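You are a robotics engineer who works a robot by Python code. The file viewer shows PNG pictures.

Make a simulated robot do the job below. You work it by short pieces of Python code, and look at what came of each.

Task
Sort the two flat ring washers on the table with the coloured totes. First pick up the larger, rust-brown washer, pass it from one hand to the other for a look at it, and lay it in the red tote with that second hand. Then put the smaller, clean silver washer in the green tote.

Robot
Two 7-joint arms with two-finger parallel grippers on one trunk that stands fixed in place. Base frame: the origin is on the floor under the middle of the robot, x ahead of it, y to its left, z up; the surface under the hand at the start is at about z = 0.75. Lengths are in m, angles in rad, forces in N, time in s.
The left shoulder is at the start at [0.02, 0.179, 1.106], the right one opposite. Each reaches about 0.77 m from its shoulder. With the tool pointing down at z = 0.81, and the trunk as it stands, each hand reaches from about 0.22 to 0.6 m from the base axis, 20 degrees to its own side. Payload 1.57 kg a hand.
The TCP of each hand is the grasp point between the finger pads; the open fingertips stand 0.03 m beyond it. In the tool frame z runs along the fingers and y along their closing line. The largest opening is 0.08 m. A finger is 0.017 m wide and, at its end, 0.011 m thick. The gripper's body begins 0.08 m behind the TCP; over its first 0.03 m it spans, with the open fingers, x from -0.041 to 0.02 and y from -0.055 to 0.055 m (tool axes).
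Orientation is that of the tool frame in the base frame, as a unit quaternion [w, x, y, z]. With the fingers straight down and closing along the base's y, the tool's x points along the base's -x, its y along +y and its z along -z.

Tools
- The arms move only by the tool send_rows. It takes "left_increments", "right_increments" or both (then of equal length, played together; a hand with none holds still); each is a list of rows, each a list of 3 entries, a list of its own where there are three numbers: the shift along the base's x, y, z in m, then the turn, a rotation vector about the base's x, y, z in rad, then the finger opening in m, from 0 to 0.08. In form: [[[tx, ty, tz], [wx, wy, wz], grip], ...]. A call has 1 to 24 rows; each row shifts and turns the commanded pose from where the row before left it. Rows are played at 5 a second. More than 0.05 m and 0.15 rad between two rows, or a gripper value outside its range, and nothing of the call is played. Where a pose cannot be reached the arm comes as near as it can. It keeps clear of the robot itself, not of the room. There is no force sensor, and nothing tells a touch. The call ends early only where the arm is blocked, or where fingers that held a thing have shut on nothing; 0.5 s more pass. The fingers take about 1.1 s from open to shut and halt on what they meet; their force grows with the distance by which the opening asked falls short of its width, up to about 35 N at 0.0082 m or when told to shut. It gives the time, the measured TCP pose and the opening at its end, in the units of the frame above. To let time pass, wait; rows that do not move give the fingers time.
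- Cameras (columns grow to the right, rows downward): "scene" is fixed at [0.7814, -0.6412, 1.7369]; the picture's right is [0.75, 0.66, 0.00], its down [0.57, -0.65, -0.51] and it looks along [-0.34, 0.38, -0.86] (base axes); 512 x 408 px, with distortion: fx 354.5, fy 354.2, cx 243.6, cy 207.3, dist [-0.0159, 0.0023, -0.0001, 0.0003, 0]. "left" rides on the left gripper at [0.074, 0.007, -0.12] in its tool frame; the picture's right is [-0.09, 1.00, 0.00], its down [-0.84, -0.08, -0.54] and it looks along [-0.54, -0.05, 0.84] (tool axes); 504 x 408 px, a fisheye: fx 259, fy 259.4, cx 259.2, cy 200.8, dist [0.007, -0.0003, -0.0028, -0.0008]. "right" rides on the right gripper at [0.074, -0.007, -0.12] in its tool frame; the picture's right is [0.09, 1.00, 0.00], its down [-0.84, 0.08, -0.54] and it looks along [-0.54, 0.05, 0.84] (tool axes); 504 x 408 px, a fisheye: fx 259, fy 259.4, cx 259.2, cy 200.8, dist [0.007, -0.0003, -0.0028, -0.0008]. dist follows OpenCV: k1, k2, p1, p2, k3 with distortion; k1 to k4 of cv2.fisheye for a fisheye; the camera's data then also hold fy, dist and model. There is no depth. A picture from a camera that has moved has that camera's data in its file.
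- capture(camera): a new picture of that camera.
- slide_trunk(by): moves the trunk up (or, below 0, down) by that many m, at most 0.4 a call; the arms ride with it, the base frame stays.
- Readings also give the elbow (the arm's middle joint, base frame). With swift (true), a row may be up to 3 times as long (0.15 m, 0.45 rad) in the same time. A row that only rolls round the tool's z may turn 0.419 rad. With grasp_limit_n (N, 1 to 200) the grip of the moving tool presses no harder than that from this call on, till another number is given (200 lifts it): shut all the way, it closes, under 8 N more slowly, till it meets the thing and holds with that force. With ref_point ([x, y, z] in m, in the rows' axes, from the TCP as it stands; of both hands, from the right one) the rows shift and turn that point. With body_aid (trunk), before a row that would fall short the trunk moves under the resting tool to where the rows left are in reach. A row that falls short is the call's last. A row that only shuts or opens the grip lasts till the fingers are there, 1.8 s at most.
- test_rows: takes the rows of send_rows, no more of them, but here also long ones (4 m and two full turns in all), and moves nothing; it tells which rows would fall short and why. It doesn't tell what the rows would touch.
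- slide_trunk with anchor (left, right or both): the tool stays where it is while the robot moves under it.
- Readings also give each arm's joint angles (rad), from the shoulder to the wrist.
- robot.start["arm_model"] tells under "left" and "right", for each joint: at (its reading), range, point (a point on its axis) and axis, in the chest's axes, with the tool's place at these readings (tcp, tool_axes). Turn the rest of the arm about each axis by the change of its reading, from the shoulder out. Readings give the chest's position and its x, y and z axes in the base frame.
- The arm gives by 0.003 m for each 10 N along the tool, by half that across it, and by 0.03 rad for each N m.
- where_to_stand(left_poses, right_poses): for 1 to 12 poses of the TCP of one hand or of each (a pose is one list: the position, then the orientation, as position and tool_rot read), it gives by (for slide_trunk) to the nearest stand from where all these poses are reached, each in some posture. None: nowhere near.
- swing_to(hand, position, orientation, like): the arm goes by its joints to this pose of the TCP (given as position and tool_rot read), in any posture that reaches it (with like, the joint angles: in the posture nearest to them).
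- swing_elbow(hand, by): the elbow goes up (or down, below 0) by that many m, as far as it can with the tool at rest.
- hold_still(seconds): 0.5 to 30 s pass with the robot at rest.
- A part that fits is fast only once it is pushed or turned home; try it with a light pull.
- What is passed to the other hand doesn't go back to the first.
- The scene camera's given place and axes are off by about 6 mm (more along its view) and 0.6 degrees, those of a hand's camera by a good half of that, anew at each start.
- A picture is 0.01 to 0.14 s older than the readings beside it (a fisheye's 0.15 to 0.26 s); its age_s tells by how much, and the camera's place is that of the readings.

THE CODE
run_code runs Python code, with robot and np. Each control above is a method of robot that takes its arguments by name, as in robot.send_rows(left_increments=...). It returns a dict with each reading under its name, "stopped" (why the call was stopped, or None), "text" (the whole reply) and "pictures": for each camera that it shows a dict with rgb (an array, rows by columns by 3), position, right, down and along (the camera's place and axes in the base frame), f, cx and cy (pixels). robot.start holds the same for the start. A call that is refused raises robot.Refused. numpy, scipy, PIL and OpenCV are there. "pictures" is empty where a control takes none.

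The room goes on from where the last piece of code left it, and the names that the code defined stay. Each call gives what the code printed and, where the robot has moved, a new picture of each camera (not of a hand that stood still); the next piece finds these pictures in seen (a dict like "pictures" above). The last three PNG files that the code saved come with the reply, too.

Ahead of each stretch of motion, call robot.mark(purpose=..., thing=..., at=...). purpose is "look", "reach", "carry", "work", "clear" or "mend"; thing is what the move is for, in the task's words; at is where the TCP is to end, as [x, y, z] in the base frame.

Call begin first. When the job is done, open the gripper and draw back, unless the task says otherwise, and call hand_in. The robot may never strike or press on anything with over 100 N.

Request:
begin()

```text
The code runs in /workdir/runs/start0.
clock: 0.0
left_position: [0.4623, -0.0083, 1.1082]
left_tool_rot: [0.001, 0.0, 1.0, 0.001]
left_grip_width: 0.0799
left_joint angles: [1.88, 0.065, -1.267, 0.937, 1.642, -2.011, 0.935]
left_elbow: [0.2935, 0.1721, 1.2036]
right_position: [0.2946, -0.3435, 1.1334]
right_tool_rot: [0.0, 0.0, 1.0, 0.0]
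right_grip_width: 0.0798
right_joint angles: [0.017, 2.15, 0.356, 1.775, 2.227, -1.763, 0.372]
right_elbow: [0.0452, -0.4162, 1.2756]
trunk travel left (down, up): [-0.159, 0.411]
chest position: [0.0001, -0.0003, 1.1045]
chest axes: [[1.0, -0.0002, 0.0], [0.0002, 1.0, 0.0], [0.0, 0.0, 1.0]]
at 0 s; pictures: scene, right, left
```

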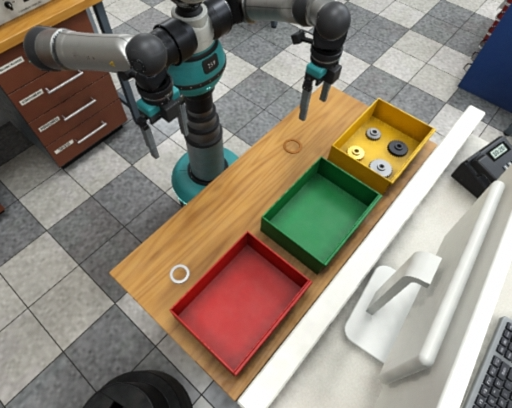

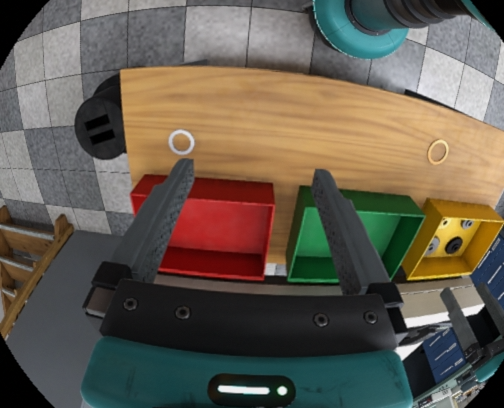

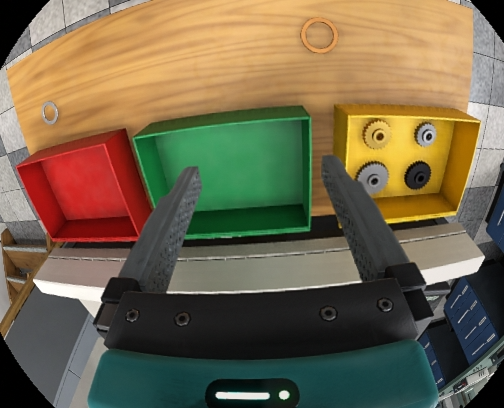

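```python
import numpy as np, cv2
from PIL import Image
s=robot.start
for k,v in s.items():
    if k!='pictures': print(k, v)
for c,p in s['pictures'].items():
    print(c,{k:(v if k!='rgb' else v.shape) for k,v in p.items()})
    Image.fromarray(p['rgb']).resize((p['rgb'].shape[1]*2,p['rgb'].shape[0]*2),Image.LANCZOS).save(f'{c}0.png')
```

```text
stopped None
text clock: 0.0
left_position: [0.4623, -0.0083, 1.1082]
left_tool_rot: [0.001, 0.0, 1.0, 0.001]
left_grip_width: 0.0799
left_joint angles: [1.88, 0.065, -1.267, 0.937, 1.642, -2.011, 0.935]
left_elbow: [0.2935, 0.1721, 1.2036]
right_position: [0.2946, -0.3435, 1.1334]
right_tool_rot: [0.0, 0.0, 1.0, 0.0]
right_grip_width: 0.0798
right_joint angles: [0.017, 2.15, 0.356, 1.775, 2.227, -1.763, 0.372]
right_elbow: [0.0452, -0.4162, 1.2756]
trunk travel left (down, up): [-0.159, 0.411]
chest position: [0.0001, -0.0003, 1.1045]
chest axes: [[1.0, -0.0002, 0.0], [0.0002, 1.0, 0.0], [0.0, 0.0, 1.0]]
clock 0.0
left_position [0.4623, -0.0083, 1.1082]
left_tool_rot [0.001, 0.0, 1.0, 0.001]
left_grip_width 0.0799
left_joint angles [1.88, 0.065, -1.267, 0.937, 1.642, -2.011, 0.935]
left_elbow [0.2935, 0.1721, 1.2036]
right_position [0.2946, -0.3435, 1.1334]
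right_tool_rot [0.0, 0.0, 1.0, 0.0]
right_grip_width 0.0798
right_joint angles [0.017, 2.15, 0.356, 1.775, 2.227, -1.763, 0.372]
right_elbow [0.0452, -0.4162, 1.2756]
trunk travel left (down, up) [-0.159, 0.411]
chest position [0.0001, -0.0003, 1.1045]
chest axes [[1.0, -0.0002, 0.0], [0.0002, 1.0, 0.0], [0.0, 0.0, 1.0]]
arm_model {'left': {'at': [1.87989, 0.06545, -1.26641, 0.93689, 1.64201, -2.0101, 0.93515], 'range': [[-1.15192, 2.96706], [-0.40143, 2.56563], [-2.56563, 2.56563], [0.03491, 2.51327], [-2.86234, 2.86234], [-2.00713, 2.00713], [-3.00197, 3.00197]], 'point': [[0.02, 0.1132, 0.0], [0.02, 0.1792, 0.0], [0.103, 0.1849, 0.0265], [0.2959, 0.1713, 0.097], [0.3643, 0.1261, 0.1354], [0.4626, -0.007, 0.2131], [0.4626, -0.007, 0.1581]], 'axis': [[0.0, -1.0, 0.0], [-0.3042, 0.0, 0.9526], [-0.9506, -0.0653, -0.3036], [0.3089, -0.299, -0.9029], [-0.5374, 0.7284, -0.4251], [-0.8047, -0.5936, 0.0001], [0.0002, -0.0001, 1.0]], 'slides': [False, False, False, False, False, False, False], 'tcp': [0.4625, -0.007, 0.0031], 'tool_axes': [[-1.0, 0.0, 0.0002], [0.0, 1.0, 0.0001], [-0.0002, 0.0001, -1.0]]}, 'right': {'at': [0.01658, 2.15112, 0.35675, 1.7743, 2.22704, -1.76243, 0.37193], 'range': [[-1.15192, 2.96706], [-0.40143, 2.56563], [-2.56563, 2.56563], [0.03491, 2.51327], [-2.86234, 2.86234], [-2.00713, 2.00713], [-3.00197, 3.00197]], 'point': [[0.02, -0.1132, 0.0], [0.02, -0.1792, 0.0], [0.0192, -0.2523, 0.0479], [0.0437, -0.4173, 0.1683], [0.1275, -0.4087, 0.2017], [0.2947, -0.3436, 0.2365], [0.2947, -0.3436, 0.1815]], 'axis': [[0.0, -1.0, 0.0], [-0.9999, 0.0, -0.0166], [-0.0091, -0.8363, 0.5482], [-0.3622, 0.5138, 0.7777], [0.9147, 0.3566, 0.1905], [0.3632, -0.9317, 0.0001], [0.0, -0.0001, -1.0]], 'slides': [False, False, False, False, False, False, False], 'tcp': [0.2947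, -0.3436, 0.0265], 'tool_axes': [[-1.0, 0.0003, 0.0], [0.0003, 1.0, -0.0001], [0.0, -0.0001, -1.0]]}}
scene {'position': array([ 0.7814, -0.6412,  1.7369]), 'right': array([0.7498, 0.6617, 0.    ]), 'down': array([ 0.5694, -0.6451, -0.5095]), 'along': array([-0.3372,  0.382 , -0.8604]), 'f': 354.5, 'cx': 243.6, 'cy': 207.3, 'fy': 354.2, 'dist': array([-0.0159,  0.0023, -0.0001,  0.0003,  0.    ]), 'model': 'radial', 'age_s': 0.09, 'rgb': (408, 512, 3)}
right {'position': array([ 0.2192, -0.3496,  1.2528]), 'right': array([-9.190e-02,  9.958e-01,  6.000e-04]), 'down': array([0.8363, 0.0769, 0.5428]), 'along': array([ 0.5404,  0.0504, -0.8399]), 'f': 259.0, 'cx': 259.2, 'cy': 200.8, 'fy': 259.4, 'dist': array([ 0.007 , -0.0003, -0.0028, -0.0008]), 'model': 'fisheye', 'age_s': 0.251, 'rgb': (408, 504, 3)}
left {'position': array([ 3.9050e-01, -8.0000e-04,  1.2294e+00]), 'right': array([ 0.0916,  0.9958, -0.0013]), 'down': array([ 0.8364, -0.0762,  0.5429]), 'along': array([ 0.5405, -0.0508, -0.8399]), 'f': 259.0, 'cx': 259.2, 'cy': 200.8, 'fy': 259.4, 'dist': array([ 0.007 , -0.0003, -0.0028, -0.0008]), 'model': 'fisheye', 'age_s': 0.23, 'rgb': (408, 504, 3)}
at 0 s; pictures: scene0.png, right0.png, left0.png
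```

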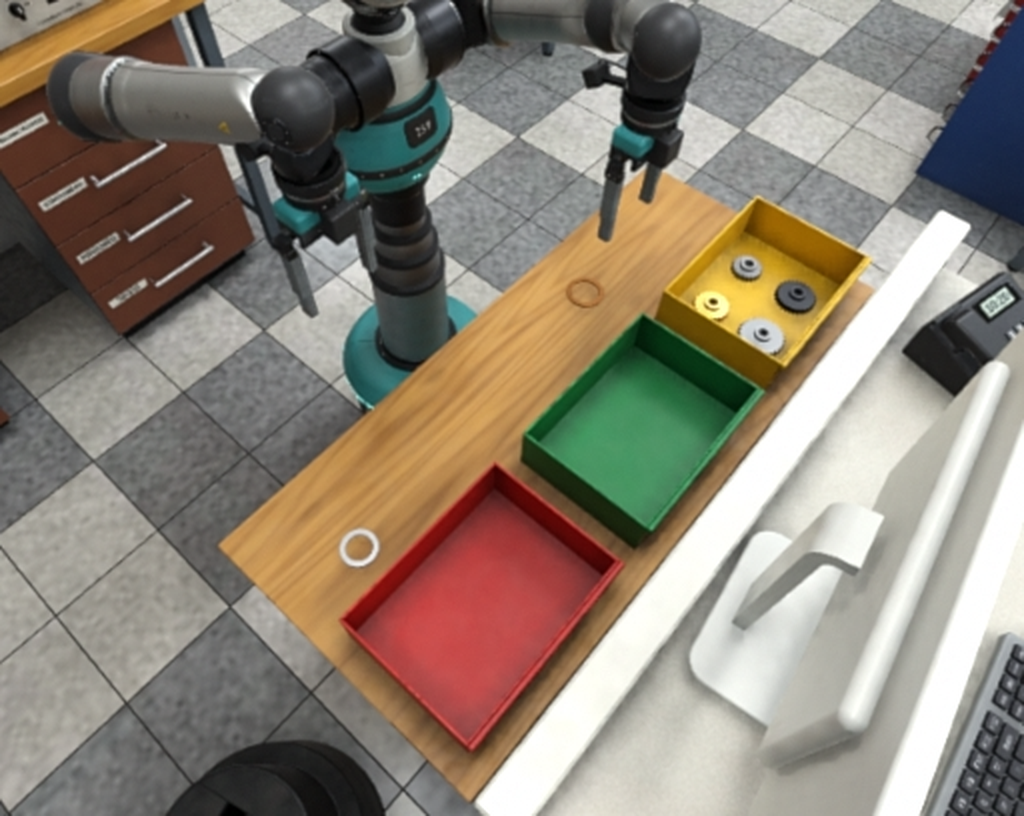

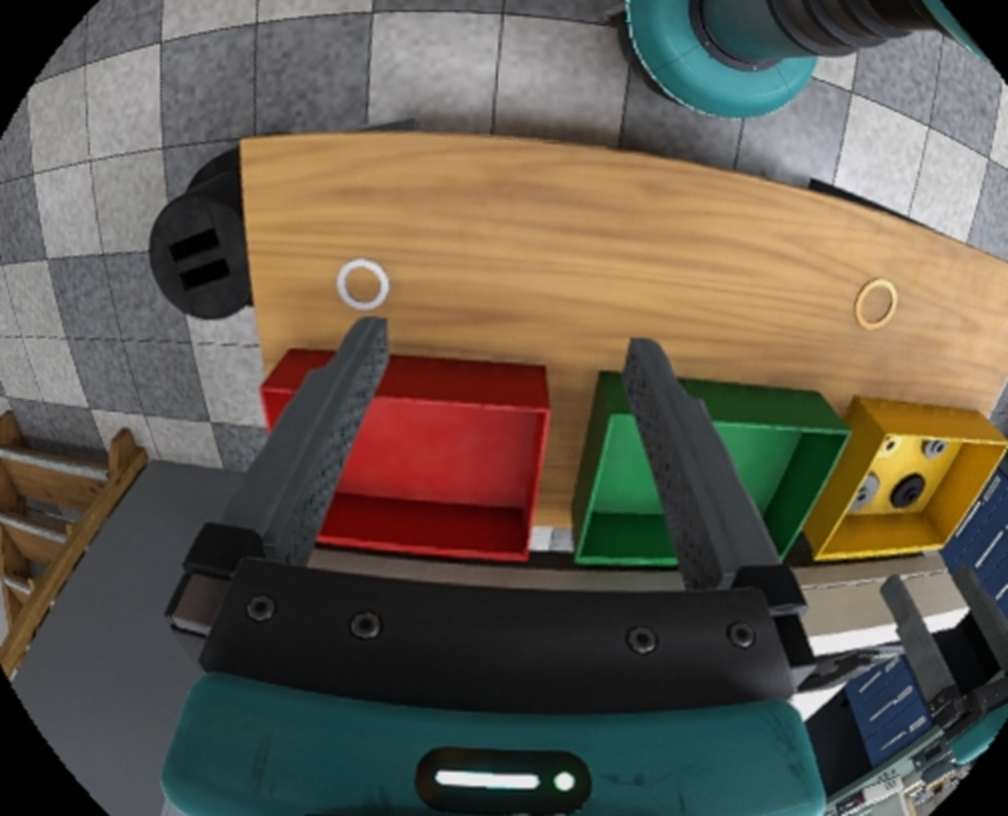

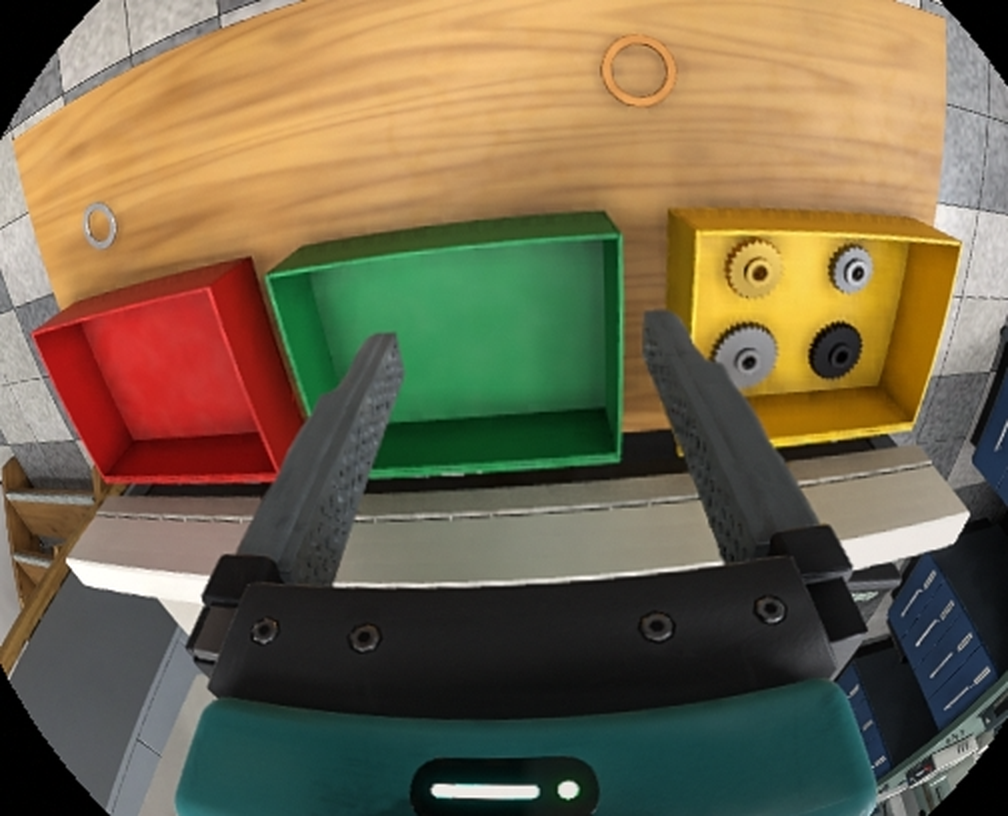

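```python
from scipy.spatial.transform import Rotation as Rot
from scipy.optimize import least_squares
def KD(p): return np.array([[p['f'],0,p['cx']],[0,p['fy'],p['cy']],[0,0,1.]]), np.array(p['dist'],float)
def Rc(p):
    M=np.stack([p['right'],p['down'],p['along']],1); u,_,vt=np.linalg.svd(M); return u@vt
def rays(p,uv):
    uv=np.array(uv,float).reshape(-1,1,2);K,D=KD(p)
    n=cv2.fisheye.undistortPoints(uv,K,D) if p['model']=='fisheye' else cv2.undistortPoints(uv,K,D)
    d=np.c_[n.reshape(-1,2),np.ones(len(n))]@Rc(p).T
    return d/np.linalg.norm(d,axis=1)[:,None]
def proj(p,X):
    X=np.array(X,float).reshape(-1,3);K,D=KD(p)
    c=(X-p['position'])@Rc(p)
    if p['model']=='fisheye':
        r=np.hypot(c[:,0],c[:,1]);th=np.arctan2(r,c[:,2]);td=th*(1+D[0]*th**2+D[1]*th**4+D[2]*th**6+D[3]*th**8)
        return np.c_[K[0,0]*td*c[:,0]/r+K[0,2],K[1,1]*td*c[:,1]/r+K[1,2]]
    return cv2.projectPoints(c,np.zeros(3),np.zeros(3),K,D)[0].reshape(-1,2)
def onz(p,uv,z):
    d=rays(p,uv);t=(z-p['position'][2])/d[:,2];return p['position']+d*t[:,None]
def tri(obs):
    A=np.zeros((3,3));b=np.zeros(3);L=[]
    for p,uv in obs:
        d=rays(p,[uv])[0];M=np.eye(3)-np.outer(d,d);A+=M;b+=M@p['position'];L.append((M,p['position']))
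    X=np.linalg.solve(A,b);return X,[round(float(np.linalg.norm(M@(X-o))),4) for M,o in L]
def crop(p,u,v,r,k,name=None):
    im=Image.fromarray(p['rgb']).crop((u-r,v-r,u+r,v+r)).resize((2*r*k,2*r*k),Image.BICUBIC)
    if name: im.save(name)
    return im
P=s['pictures'];S0,R0,L0=P['scene'],P['right'],P['left']
np.set_printoptions(precision=4,suppress=True)
h=lambda u,v:(u/2-.25,v/2-.25)
print('brown',tri([(S0,h(584,293)),(R0,h(876,304)),(L0,h(639,70))]))
print('silver',tri([(S0,h(359,548)),(R0,h(362,285)),(L0,h(100,225))]))
for n,p,uv in [('b',S0,h(584,293)),('b',R0,h(876,304)),('b',L0,h(639,70)),('s',S0,h(359,548)),('s',R0,h(362,285)),('s',L0,h(100,225))]: print(n,onz(p,[uv],0.753))
print('red near-left',tri([(S0,h(497,465)),(R0,h(548,408)),(L0,h(210,287))]))
print('red far-left',tri([(S0,h(623,564)),(R0,h(528,558))]))
print('red near-right',tri([(S0,h(341,621)),(R0,h(263,388)),(L0,h(35,333))]))
print('red far-right',tri([(S0,h(472,750)),(L0,h(100,481))]))
print('green near-right',tri([(S0,h(525,435)),(R0,h(594,416)),(L0,h(267,276))]))
print('green near-left',tri([(S0,h(644,315)),(R0,h(850,432)),(L0,h(622,234))]))
print('green far-left',tri([(S0,h(764,391)),(L0,h(621,461))]))
print('green far-right',tri([(S0,h(649,534)),(R0,h(576,562))]))
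print('table corner',tri([(S0,h(220,545)),(R0,h(241,139)),(L0,h(12,142))]))
ims=[crop(S0,292,146,20,10),crop(R0,438,152,20,10),crop(L0,319,35,25,8),crop(S0,179,274,20,10),crop(R0,181,142,20,10),crop(L0,50,112,20,10)]
W=Image.new('RGB',(1200,800))
for i,im in enumerate(ims): W.paste(im,((i%3)*400,(i//3)*400))
W.save('crops.png')
```

```text
brown (array([0.3607, 0.1032, 0.7511]), [0.0046, 0.0028, 0.0047])
silver (array([ 0.4094, -0.495 ,  0.7509]), [0.0057, 0.0027, 0.0054])
b [[0.3567 0.1015 0.753 ]]
b [[0.3606 0.0979 0.753 ]]
b [[0.3643 0.106  0.753 ]]
s [[ 0.4043 -0.4966  0.753 ]]
s [[ 0.4109 -0.4963  0.753 ]]
s [[ 0.4125 -0.4868  0.753 ]]
red near-left (array([ 0.4943, -0.2937,  0.8329]), [0.0025, 0.0019, 0.0031])
red far-left (array([ 0.7126, -0.2935,  0.8368]), [0.001, 0.001])
red near-right (array([ 0.4942, -0.588 ,  0.8336]), [0.0057, 0.0014, 0.0048])
red far-right (array([ 0.7135, -0.5915,  0.8421]), [0.0001, 0.0001])
green near-right (array([ 0.4963, -0.2369,  0.8333]), [0.0084, 0.0123, 0.0072])
green near-left (array([0.4949, 0.0678, 0.8339]), [0.0023, 0.0024, 0.0027])
green far-left (array([0.715 , 0.0665, 0.8409]), [0.0033, 0.0033])
green far-right (array([ 0.7144, -0.2348,  0.8374]), [0.0028, 0.0028])
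table corner (array([ 0.2533, -0.6274,  0.7504]), [0.0052, 0.0006, 0.0052])
at 0 s; pictures: crops.png
```

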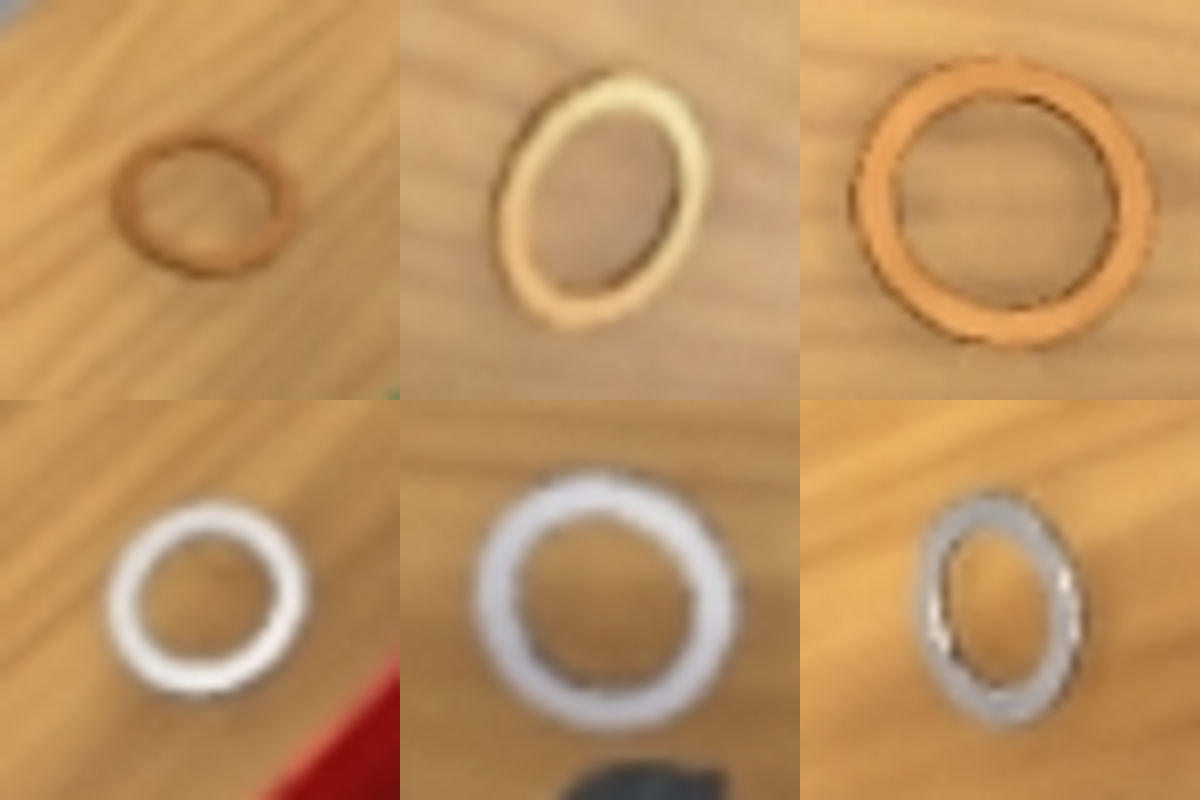

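```python
def plane_img(p,c,ex,ey,half=0.05,n=500):
    g=(np.arange(n)+.5)/n*2*half-half
    A,B=np.meshgrid(g,g)
    X=np.array(c)+A[...,None]*np.array(ex)+B[...,None]*np.array(ey)
    uv=proj(p,X.reshape(-1,3)).reshape(n,n,2).astype(np.float32)
    return cv2.remap(p['rgb'],uv[...,0],uv[...,1],cv2.INTER_CUBIC)
def grid(im,step=50):
    im=im.copy();n=im.shape[0]
    for i in range(0,n,step):
        for j in range(0,n,step):
            cv2.drawMarker(im,(i,j),(0,0,255),cv2.MARKER_CROSS,5,1)
    cv2.drawMarker(im,(n//2,n//2),(255,0,0),cv2.MARKER_CROSS,15,1)
    return im
top=lambda p,c:grid(plane_img(p,c,[0,1,0],[1,0,0]))
a=np.hstack([top(p,[0.361,0.103,0.753]) for p in (S0,R0,L0)])
b=np.hstack([top(p,[0.409,-0.495,0.753]) for p in (S0,R0,L0)])
Image.fromarray(np.vstack([a,b])).save('rect.png')
```

```text
at 0 s; pictures: rect.png
```

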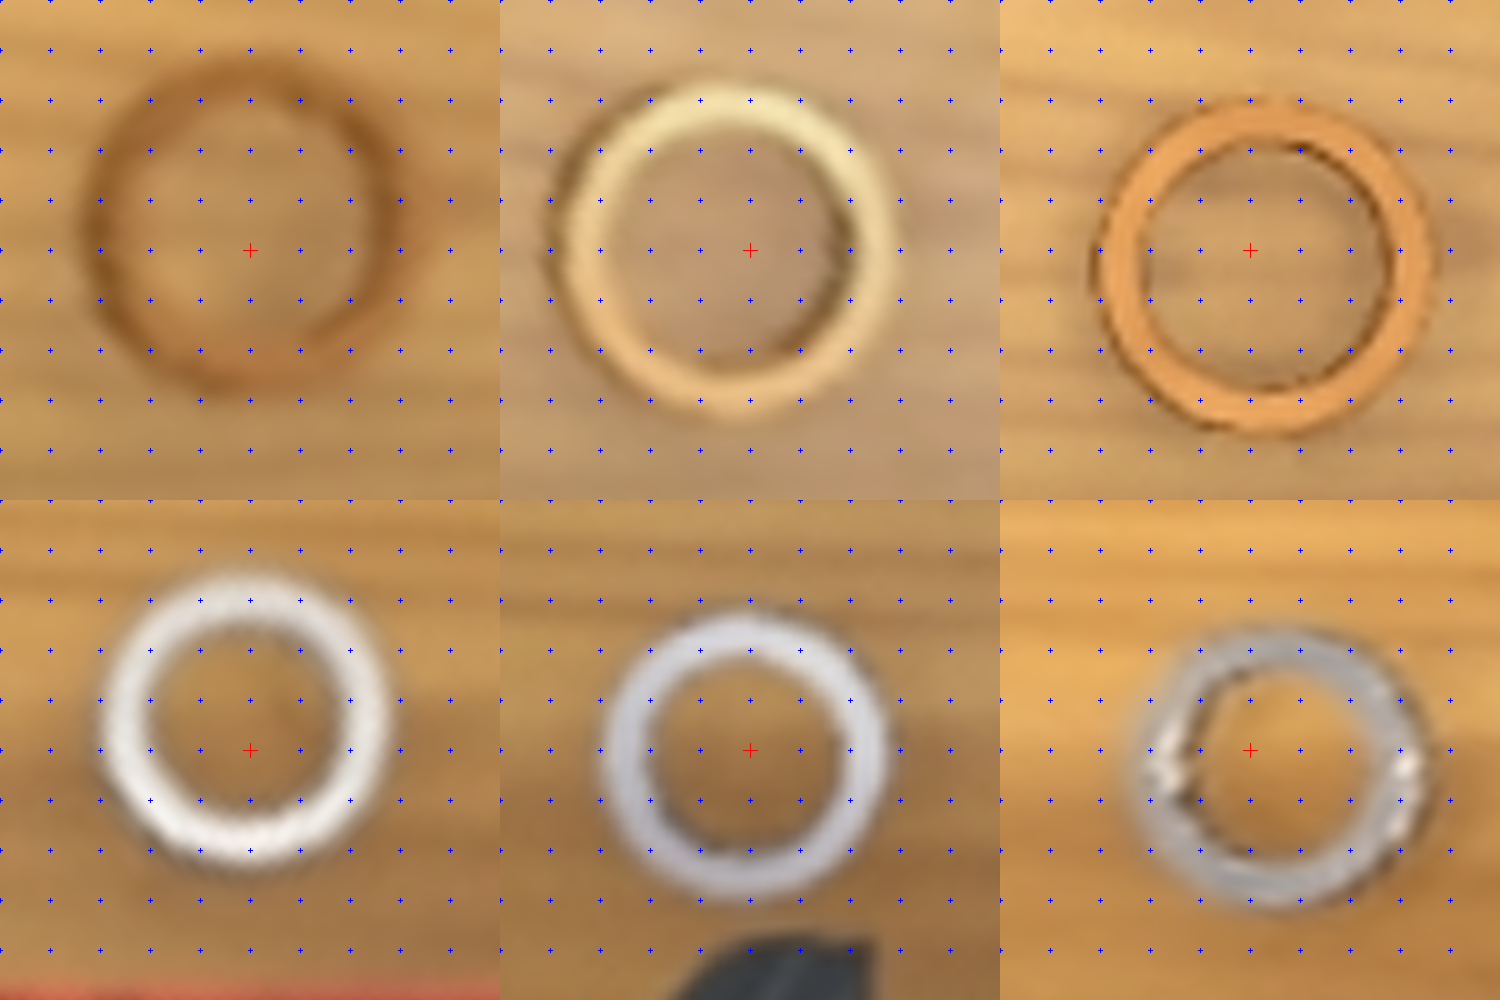

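```python
AM=s['arm_model']
def fk(hand,q,chest=np.array([0,0,1.1045])):
    m=AM[hand];R=np.eye(3);t=np.zeros(3);pts=[]
    for i in range(7):
        a=np.array(m['axis'][i]);a=a/np.linalg.norm(a);p=np.array(m['point'][i])
        pts.append(R@p+t+chest)
        Ri=Rot.from_rotvec(a*(q[i]-m['at'][i])).as_matrix()
        t=t+R@(p-Ri@p);R=R@Ri
    return R@np.array(m['tcp'])+t+chest,R@np.array(m['tool_axes']).T,pts
def ik(hand,p,Rm,q0,w=0.003):
    rg=np.array(AM[hand]['range']);q0=np.clip(q0,rg[:,0]+1e-4,rg[:,1]-1e-4)
    def f(q):
        a,b,_=fk(hand,q);return np.r_[a-p,0.3*Rot.from_matrix(b@Rm.T).as_rotvec(),w*(q-q0)]
    r=least_squares(f,q0,bounds=(rg[:,0],rg[:,1]));return r.x,np.linalg.norm(r.fun[:6])
def q2R(q): return Rot.from_quat([q[1],q[2],q[3],q[0]])
def R2q(R): x,y,z,w=R.as_quat();return [float(w),float(x),float(y),float(z)]
DOWN=q2R([0,0,1,0]);rz=lambda d:Rot.from_euler('z',d,degrees=True);rx=lambda d:Rot.from_euler('x',d,degrees=True);ry=lambda d:Rot.from_euler('y',d,degrees=True)
def follow(hand,q,p0,R0_,p1,R1,n=10):
    rv=(R1*R0_.inv()).as_rotvec();em=0
    for k in range(1,n+1):
        q,e=ik(hand,np.array(p0)+(np.array(p1)-p0)*k/n,(Rot.from_rotvec(rv*k/n)*R0_).as_matrix(),q);em=max(em,e)
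    return q,em
def longrows(seq,g=0.08):
    return [[(np.array(b[0])-a[0]).tolist(),(b[1]*a[1].inv()).as_rotvec().tolist(),g] for a,b in zip(seq[:-1],seq[1:])]
pL=np.array(s['left_position']);pR=np.array(s['right_position'])
for yaw in (90,0,-90):
    seq=[(pL,DOWN),([0.361,0.103,0.88],rz(yaw)*DOWN),([0.361,0.103,0.781],rz(yaw)*DOWN),([0.361,0.103,0.85],rz(yaw)*DOWN),([0.40,-0.05,1.0],rx(-90)*rz(yaw)*DOWN)]
    q=np.array(s['left_joint angles'])
    for a,b in zip(seq[:-1],seq[1:]):
        q,e=follow('left',q,np.array(a[0]),a[1],b[0],b[1]);print(yaw,q,round(e,4),fk('left',q)[2][3])
    print(robot.test_rows(left_increments=longrows(seq))['text'])
for tilt,pp in ((0,[0.55,-0.37]),(15,[0.57,-0.39]),(15,[0.58,-0.41]),(20,[0.59,-0.42])):
    Rp=rz(-20)*ry(-tilt)*DOWN
    seq=[(pR,DOWN),([0.40,-0.16,1.0],rz(-tilt)*rx(90)*DOWN),([0.40,-0.10,1.0],rz(-tilt)*rx(90)*DOWN),([0.40,-0.16,1.0],rz(-tilt)*rx(90)*DOWN),(pp+[0.92],Rp),(pp+[0.785],Rp)]
    q=np.array(s['right_joint angles'])
    for a,b in zip(seq[:-1],seq[1:]):
        q,e=follow('right',q,np.array(a[0]),a[1],b[0],b[1]);print(tilt,q,round(e,4),fk('right',q)[2][3])
    print(robot.test_rows(right_increments=longrows(seq))['text'])
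```

```text
90 [ 1.3924  0.7206 -1.4074  2.0048  1.4679 -1.6675  2.8391] 0.0 [0.2543 0.3503 1.0669]
90 [ 1.2153  0.7023 -1.5286  1.9232  1.251  -1.4887  2.7992] 0.0 [0.2459 0.3457 1.0219]
90 [ 1.3376  0.7205 -1.446   1.9933  1.399  -1.6145  2.829 ] 0.0 [0.2517 0.3502 1.0531]
90 [ 0.7394  0.6205 -0.7832  1.7914  2.2244 -0.813   1.9993] 0.0 [0.2023 0.3323 0.9344]
every row is in reach
0 [ 1.3749  0.718  -1.3863  2.0044  1.4596 -1.6818  1.2667] 0.0 [0.2541 0.3498 1.0634]
0 [ 1.1984  0.7013 -1.5076  1.9228  1.2427 -1.5019  1.2239] 0.0 [0.2448 0.3455 1.0186]
0 [ 1.3202  0.7184 -1.4249  1.9929  1.3907 -1.6285  1.2555] 0.0 [0.2512 0.3498 1.0495]
0 [ 0.7289  0.6114 -0.7658  1.7911  2.2069 -0.824   0.4397] 0.0 [0.2015 0.3303 0.9318]
every row is in reach
-90 [ 1.3658  0.7164 -1.3753  2.0045  1.4553 -1.6892 -0.3046] 0.0 [0.254  0.3495 1.0615]
-90 [ 1.1896  0.7006 -1.4967  1.9229  1.2383 -1.5088 -0.3489] 0.0 [0.2443 0.3454 1.0169]
-90 [ 1.3111  0.7172 -1.4139  1.9931  1.3864 -1.6358 -0.3163] 0.0 [0.251  0.3495 1.0477]
-90 [ 0.7233  0.6066 -0.7567  1.7915  2.1976 -0.8296 -1.1249] 0.0 [0.2011 0.3292 0.9305]
every row is in reach
0 [-1.1519  1.6838  1.0457  1.964   2.8623 -0.9445  0.05  ] 0.11 [ 0.0779 -0.4658  1.1148]
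0 [-1.1519  1.7907  1.0568  2.0774  2.8623 -0.7348  0.1187] 0.1138 [ 0.1056 -0.458   1.1274]
0 [-1.1519  1.6837  1.0457  1.9641  2.8623 -0.9444  0.0499] 0.1133 [ 0.0779 -0.4658  1.1148]
0 [-1.1519  2.5656  0.5113  0.8133  2.4121 -1.2588  0.271 ] 0.0779 [ 0.26   -0.3262  1.1844]
0 [-1.1519  2.5656  0.2254  1.1611  2.5556 -0.7761  0.2979] 0.0678 [ 0.2574 -0.3325  1.18  ]
right hand would fall short: row 1, 2, 3, 4, 5 (row 1: joint 1, 5 at its end (1 is at the shoulder); short by 0.059 m and 0.367 rad; the last pose is in reach with the trunk moved by -0.1 m; with body_aid the robot looks for a place from which the rows are in reach)
15 [-1.1519  1.5847  1.0251  2.1014  2.8623 -0.671   0.0925] 0.084 [ 0.0517 -0.47    1.1026]
15 [-1.1519  1.7173  1.0255  2.2088  2.8623 -0.4486  0.154 ] 0.0878 [ 0.0866 -0.4637  1.1181]
15 [-1.1519  1.5847  1.0251  2.1015  2.8623 -0.6709  0.0925] 0.0873 [ 0.0517 -0.47    1.1026]
15 [-1.1519  2.5588  0.4696  0.836   2.3657 -1.012   0.2887] 0.0529 [ 0.2588 -0.3288  1.1832]
15 [-1.1519  2.5656  0.1764  1.2059  2.455  -0.5084  0.3828] 0.0521 [ 0.2569 -0.3336  1.1795]
right hand would fall short: row 1, 2, 3, 4, 5 (row 1: joint 1, 5 at its end (1 is at the shoulder); short by 0.047 m and 0.297 rad; another posture of the arm reaches the last pose; with body_aid the robot looks for a place from which the rows are in reach)
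15 [-1.1519  1.5847  1.0251  2.1014  2.8623 -0.671   0.0925] 0.084 [ 0.0517 -0.47    1.1026]
15 [-1.1519  1.7173  1.0255  2.2088  2.8623 -0.4486  0.154 ] 0.0878 [ 0.0866 -0.4637  1.1181]
15 [-1.1519  1.5847  1.0251  2.1015  2.8623 -0.6709  0.0925] 0.0873 [ 0.0517 -0.47    1.1026]
15 [-1.1519  2.5656  0.3896  0.7891  2.4671 -0.9903  0.2076] 0.0533 [ 0.259  -0.3288  1.1823]
15 [-1.1519  2.5656  0.1369  1.166   2.5509 -0.5069  0.2859] 0.0621 [ 0.2564 -0.3346  1.1791]
right hand would fall short: row 1, 2, 3, 4, 5 (row 1: joint 1, 5 at its end (1 is at the shoulder); short by 0.047 m and 0.297 rad; another posture of the arm reaches the last pose; with body_aid the robot looks for a place from which the rows are in reach)
20 [ 0.1613  1.0715 -0.1678  1.9061  2.5278 -0.8557  0.225 ] 0.0002 [ 0.0706 -0.4325  0.9673]
20 [ 0.2914  1.0157 -0.3541  2.0207  2.3816 -0.6726  0.3403] 0.0 [ 0.0919 -0.4215  0.9571]
20 [ 0.161   1.0704 -0.1667  1.9061  2.5263 -0.8563  0.2262] 0.0 [ 0.0706 -0.4324  0.967 ]
20 [ 1.4124  0.6911 -1.0165  0.6767  1.0463 -1.4114  0.2599] 0.0001 [ 0.259  -0.3462  1.0814]
20 [ 1.225   0.5558 -1.0079  0.3875  1.0685 -1.0905  0.1434] 0.0001 [ 0.2697 -0.3125  1.0306]
right hand would fall short: row 1, 2, 3, 4, 5 (row 1: joint 1, 5 at its end (1 is at the shoulder); short by 0.044 m and 0.279 rad; another posture of the arm reaches the last pose; with body_aid the robot looks for a place from which the rows are in reach)
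at 0 s; pictures: scene
```

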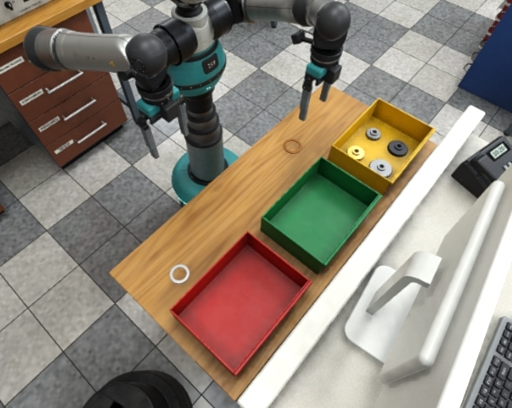

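```python
cmd={'left':[pL.copy(),q2R(s['left_tool_rot']),0.08],'right':[pR.copy(),q2R(s['right_tool_rot']),0.08]}
def ease(n,ramp=0.25):
    t=(np.arange(n)+.5)/n;v=np.minimum(1,np.minimum(t,1-t)/ramp);return np.cumsum(v)/v.sum()
def plan(hand,p1,R1=None,g=None,via=(),vmax=0.04,wmax=0.14,rspan=(0,1),nmin=2):
    from math import comb
    p0,R0_,g0=cmd[hand];R1=R0_ if R1 is None else R1;g=g0 if g is None else g
    C=np.array([p0,*via,p1],float);m=len(C)-1;u=np.linspace(0,1,401)
    B=sum(comb(m,i)*(u**i*(1-u)**(m-i))[:,None]*C[i] for i in range(m+1))
    rv=(R1*R0_.inv()).as_rotvec();fr=np.clip((u-rspan[0])/(rspan[1]-rspan[0]),0,1)
    if rspan!=(0,1): fr=fr*fr*(3-2*fr)
    c=np.r_[0,np.cumsum(np.maximum(np.linalg.norm(np.diff(B,axis=0),axis=1)/vmax,np.diff(fr)*np.linalg.norm(rv)/wmax)+1e-9)]
    n=max(nmin,int(np.ceil(c[-1]+min(2.5,c[-1]))));e=ease(n,min(0.5,2.5/n))*c[-1]
    uu=np.r_[0,np.interp(e,c,u)];PP=np.stack([np.interp(uu,u,B[:,k]) for k in range(3)],1);ff=np.interp(uu,u,fr)
    rows=[[(PP[i+1]-PP[i]).tolist(),(rv*(ff[i+1]-ff[i])).tolist(),float(g)] for i in range(n)]
    return rows,[np.array(p1,float),R1,g],PP
log=[]
def go(hand,p1,R1=None,g=None,lim=None,**k):
    rows,end,_=plan(hand,p1,R1,g,**k);kw={hand+'_increments':rows}
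    t=robot.test_rows(**kw)['text']
    if 'every row is in reach' not in t: print('NOT SENT',t);return None
    if lim: kw['grasp_limit_n']=lim
    r=robot.send_rows(**kw);cmd[hand]=end;log.append(r);print(len(rows),'rows; stopped:',r['stopped']);print(r['text']);return r
RLp=rz(-90)*DOWN
robot.mark(purpose='reach',thing='rust-brown washer',at=[0.362,0.104,0.781])
r=go('left',[0.362,0.104,0.85],RLp,via=[[0.37,0.095,0.98]])
print(r['pictures'].keys())
```

```text
14 rows; stopped: None
clock: 3.1
left_position: [0.3634, 0.1064, 0.8518]
left_tool_rot: [-0.002, 0.708, 0.706, 0.001]
left_grip_width: 0.0799
left_joint angles: [1.491, 0.728, -1.632, 1.981, 1.473, -1.494, -0.312]
left_elbow: [0.2537, 0.3513, 1.087]
right_position: [0.2946, -0.3435, 1.1334]
right_tool_rot: [0.0, 0.0, 1.0, 0.0]
right_grip_width: 0.0798
right_joint angles: [0.017, 2.149, 0.356, 1.777, 2.225, -1.761, 0.374]
right_elbow: [0.0457, -0.4168, 1.2736]
left joints allow a turn about the tool's z of: [2.618, -3.316]
trunk travel left (down, up): [-0.159, 0.411]
chest position: [0.0007, 0.0011, 1.1071]
chest axes: [[1.0, 0.0, 0.0], [0.0, 1.0, 0.0], [0.0, 0.0, 1.0]]
dict_keys([])
at 3 s; pictures: scene, left
```

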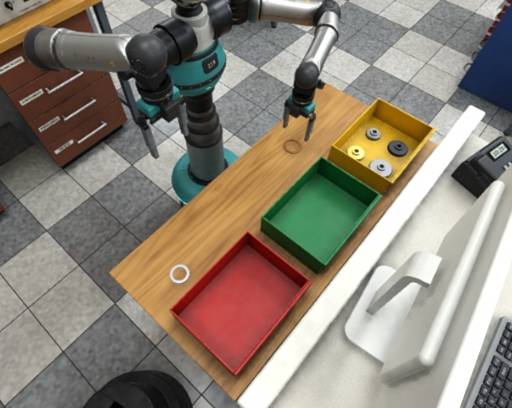

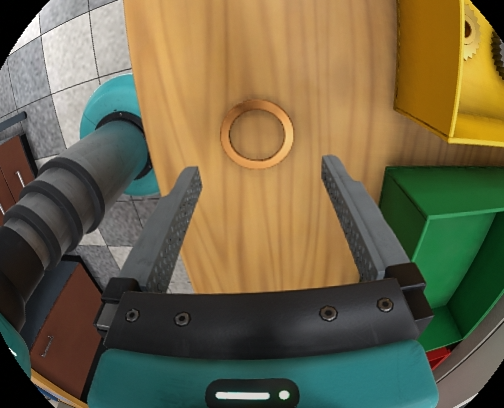

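```python
L1=seen['left'];S1=seen['scene']
print({k:v for k,v in L1.items() if k!='rgb'})
c=robot.capture(camera='left');print(c['text']);L1=c['pictures']['left'];print({k:v for k,v in L1.items() if k!='rgb'})
Image.fromarray(grid(plane_img(L1,[0.362,0.104,0.754],[0,1,0],[1,0,0],n=1000),100)).save('rect.png')
rd=log[-1];Tp=np.array(rd['left_position']);TR=q2R(rd['left_tool_rot'])
print(TR.inv().apply(L1['position']-Tp), TR.inv().as_matrix()@Rc(L1))
def overlay(p,box,k,pts=(),lines=()):
    im=np.array(Image.fromarray(p['rgb']).crop(box).resize(((box[2]-box[0])*k,(box[3]-box[1])*k),Image.BICUBIC))
    f=lambda X:((proj(p,X)+.5-box[:2])*k).round().astype(np.int32)
    if len(pts):
        for u in f(pts): cv2.circle(im,(int(u[0]),int(u[1])),2,(255,0,0),-1)
    for l in lines: cv2.polylines(im,[f(l)],False,(0,255,255),1)
    return im
tips=np.array([[x,y,0.03] for x in(-.0085,.0085) for y in(-.051,-.04,.04,.051)])
Image.fromarray(overlay(L1,(150,85,380,240),6,TR.apply(tips)+Tp)).save('ov.png')
```

```text
{'position': array([0.3723, 0.1794, 0.9723]), 'right': array([ 0.9956, -0.0937, -0.0033]), 'down': array([-0.077 , -0.838 ,  0.5403]), 'along': array([-0.0534, -0.5377, -0.8415]), 'f': 259.0, 'cx': 259.2, 'cy': 200.8, 'fy': 259.4, 'dist': array([ 0.007 , -0.0003, -0.0028, -0.0008]), 'model': 'fisheye', 'age_s': 0.238}
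taken
{'position': array([0.3723, 0.1794, 0.9723]), 'right': array([ 0.9956, -0.0937, -0.0033]), 'down': array([-0.077 , -0.838 ,  0.5403]), 'along': array([-0.0534, -0.5377, -0.8415]), 'f': 259.0, 'cx': 259.2, 'cy': 200.8, 'fy': 259.4, 'dist': array([ 0.007 , -0.0003, -0.0028, -0.0008]), 'model': 'fisheye', 'age_s': 0.238}
[ 0.0735  0.0085 -0.1202] [[-0.0909 -0.8359 -0.5414]
 [ 0.9959 -0.0754 -0.0507]
 [ 0.0015 -0.5437  0.8393]]
at 3 s; pictures: rect.png, ov.png
```

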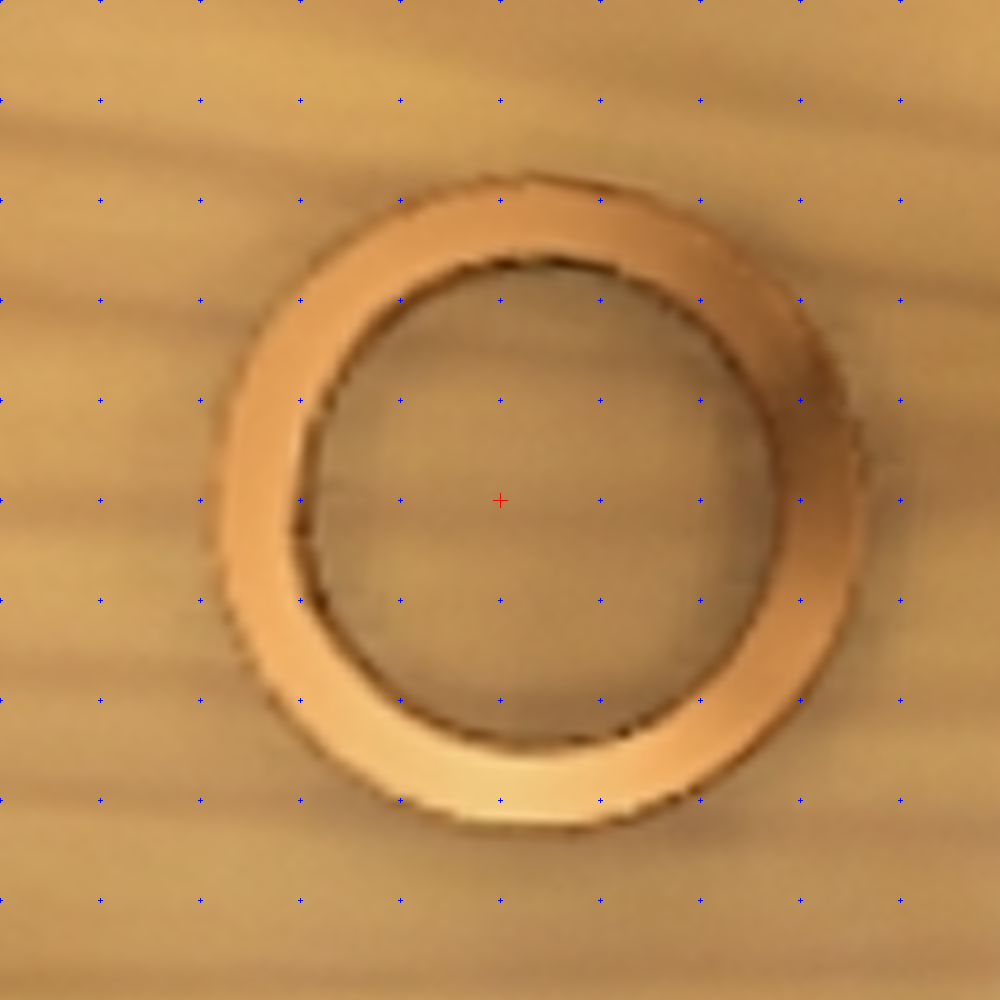

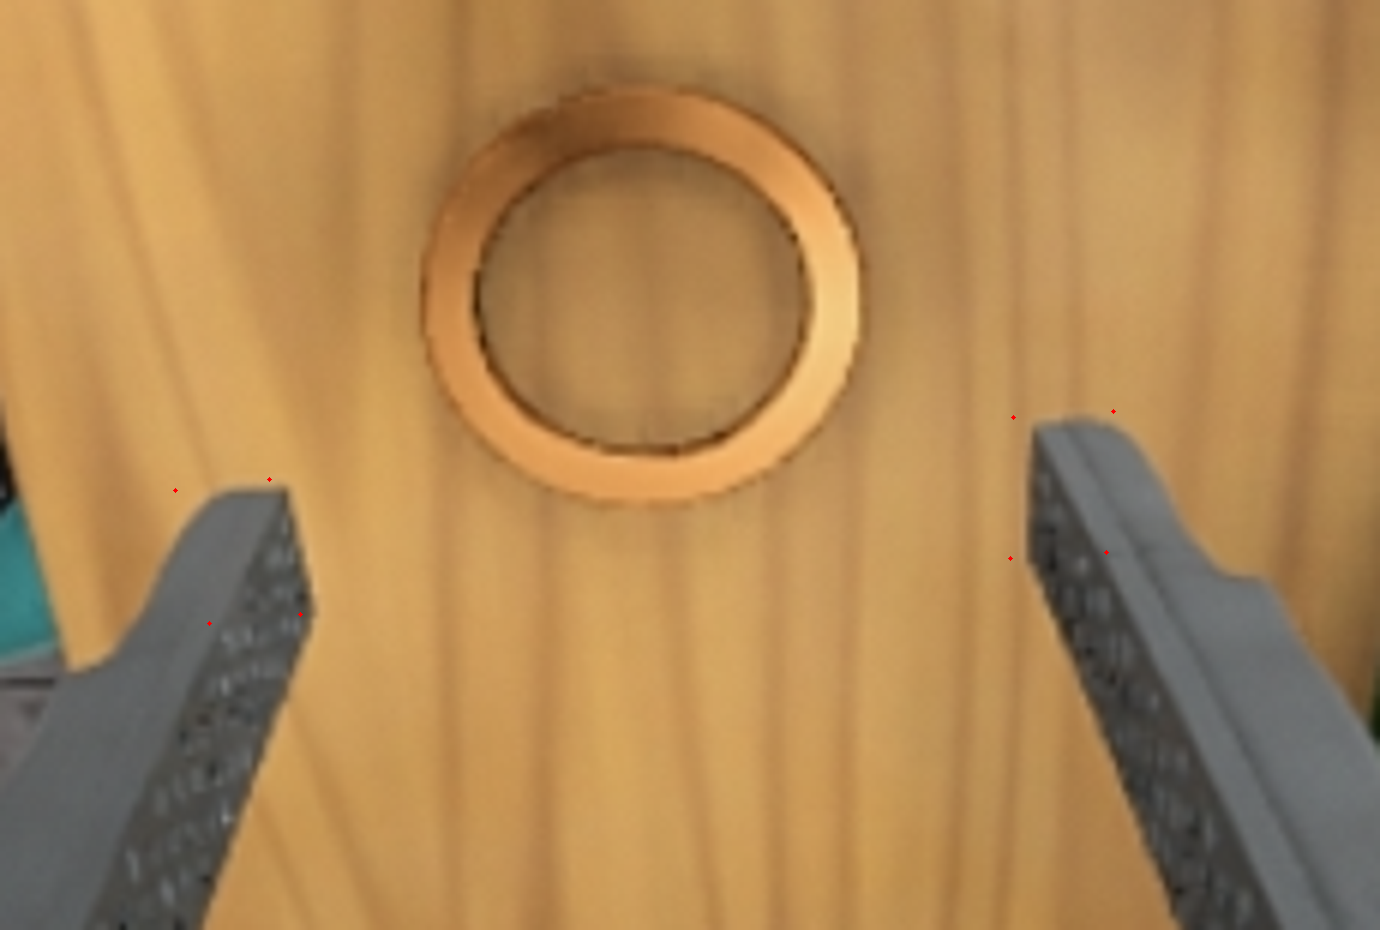

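```python
def big(p,box,k,name):
    im=np.array(Image.fromarray(p['rgb']).crop(box).resize(((box[2]-box[0])*k,(box[3]-box[1])*k),Image.BICUBIC));Image.fromarray(im).save(name)
def avg(cam,n=6):
    ps=[robot.capture(camera=cam)['pictures'][cam] for _ in range(n)];p=dict(ps[-1]);p['rgb']=np.mean([q['rgb'] for q in ps],0).round().astype(np.uint8);return p
L1=avg('left');S1=avg('scene');R1=avg('right');print(R1['position'],R1['along'])
ims=[plane_img(p,[0.45,0.05,0.75],[0,1,0],[1,0,0],half=0.35,n=700) for p in (L0,L1,S1,R1)]
Image.fromarray(np.vstack([np.hstack(ims[:2]),np.hstack(ims[2:])])).save('rect.png')
big(L1,(0,0,504,408),3,'L1.png')
```

```text
[ 0.2192 -0.3496  1.2528] [ 0.5404  0.0504 -0.8399]
at 3 s; pictures: rect.png, L1.png
```

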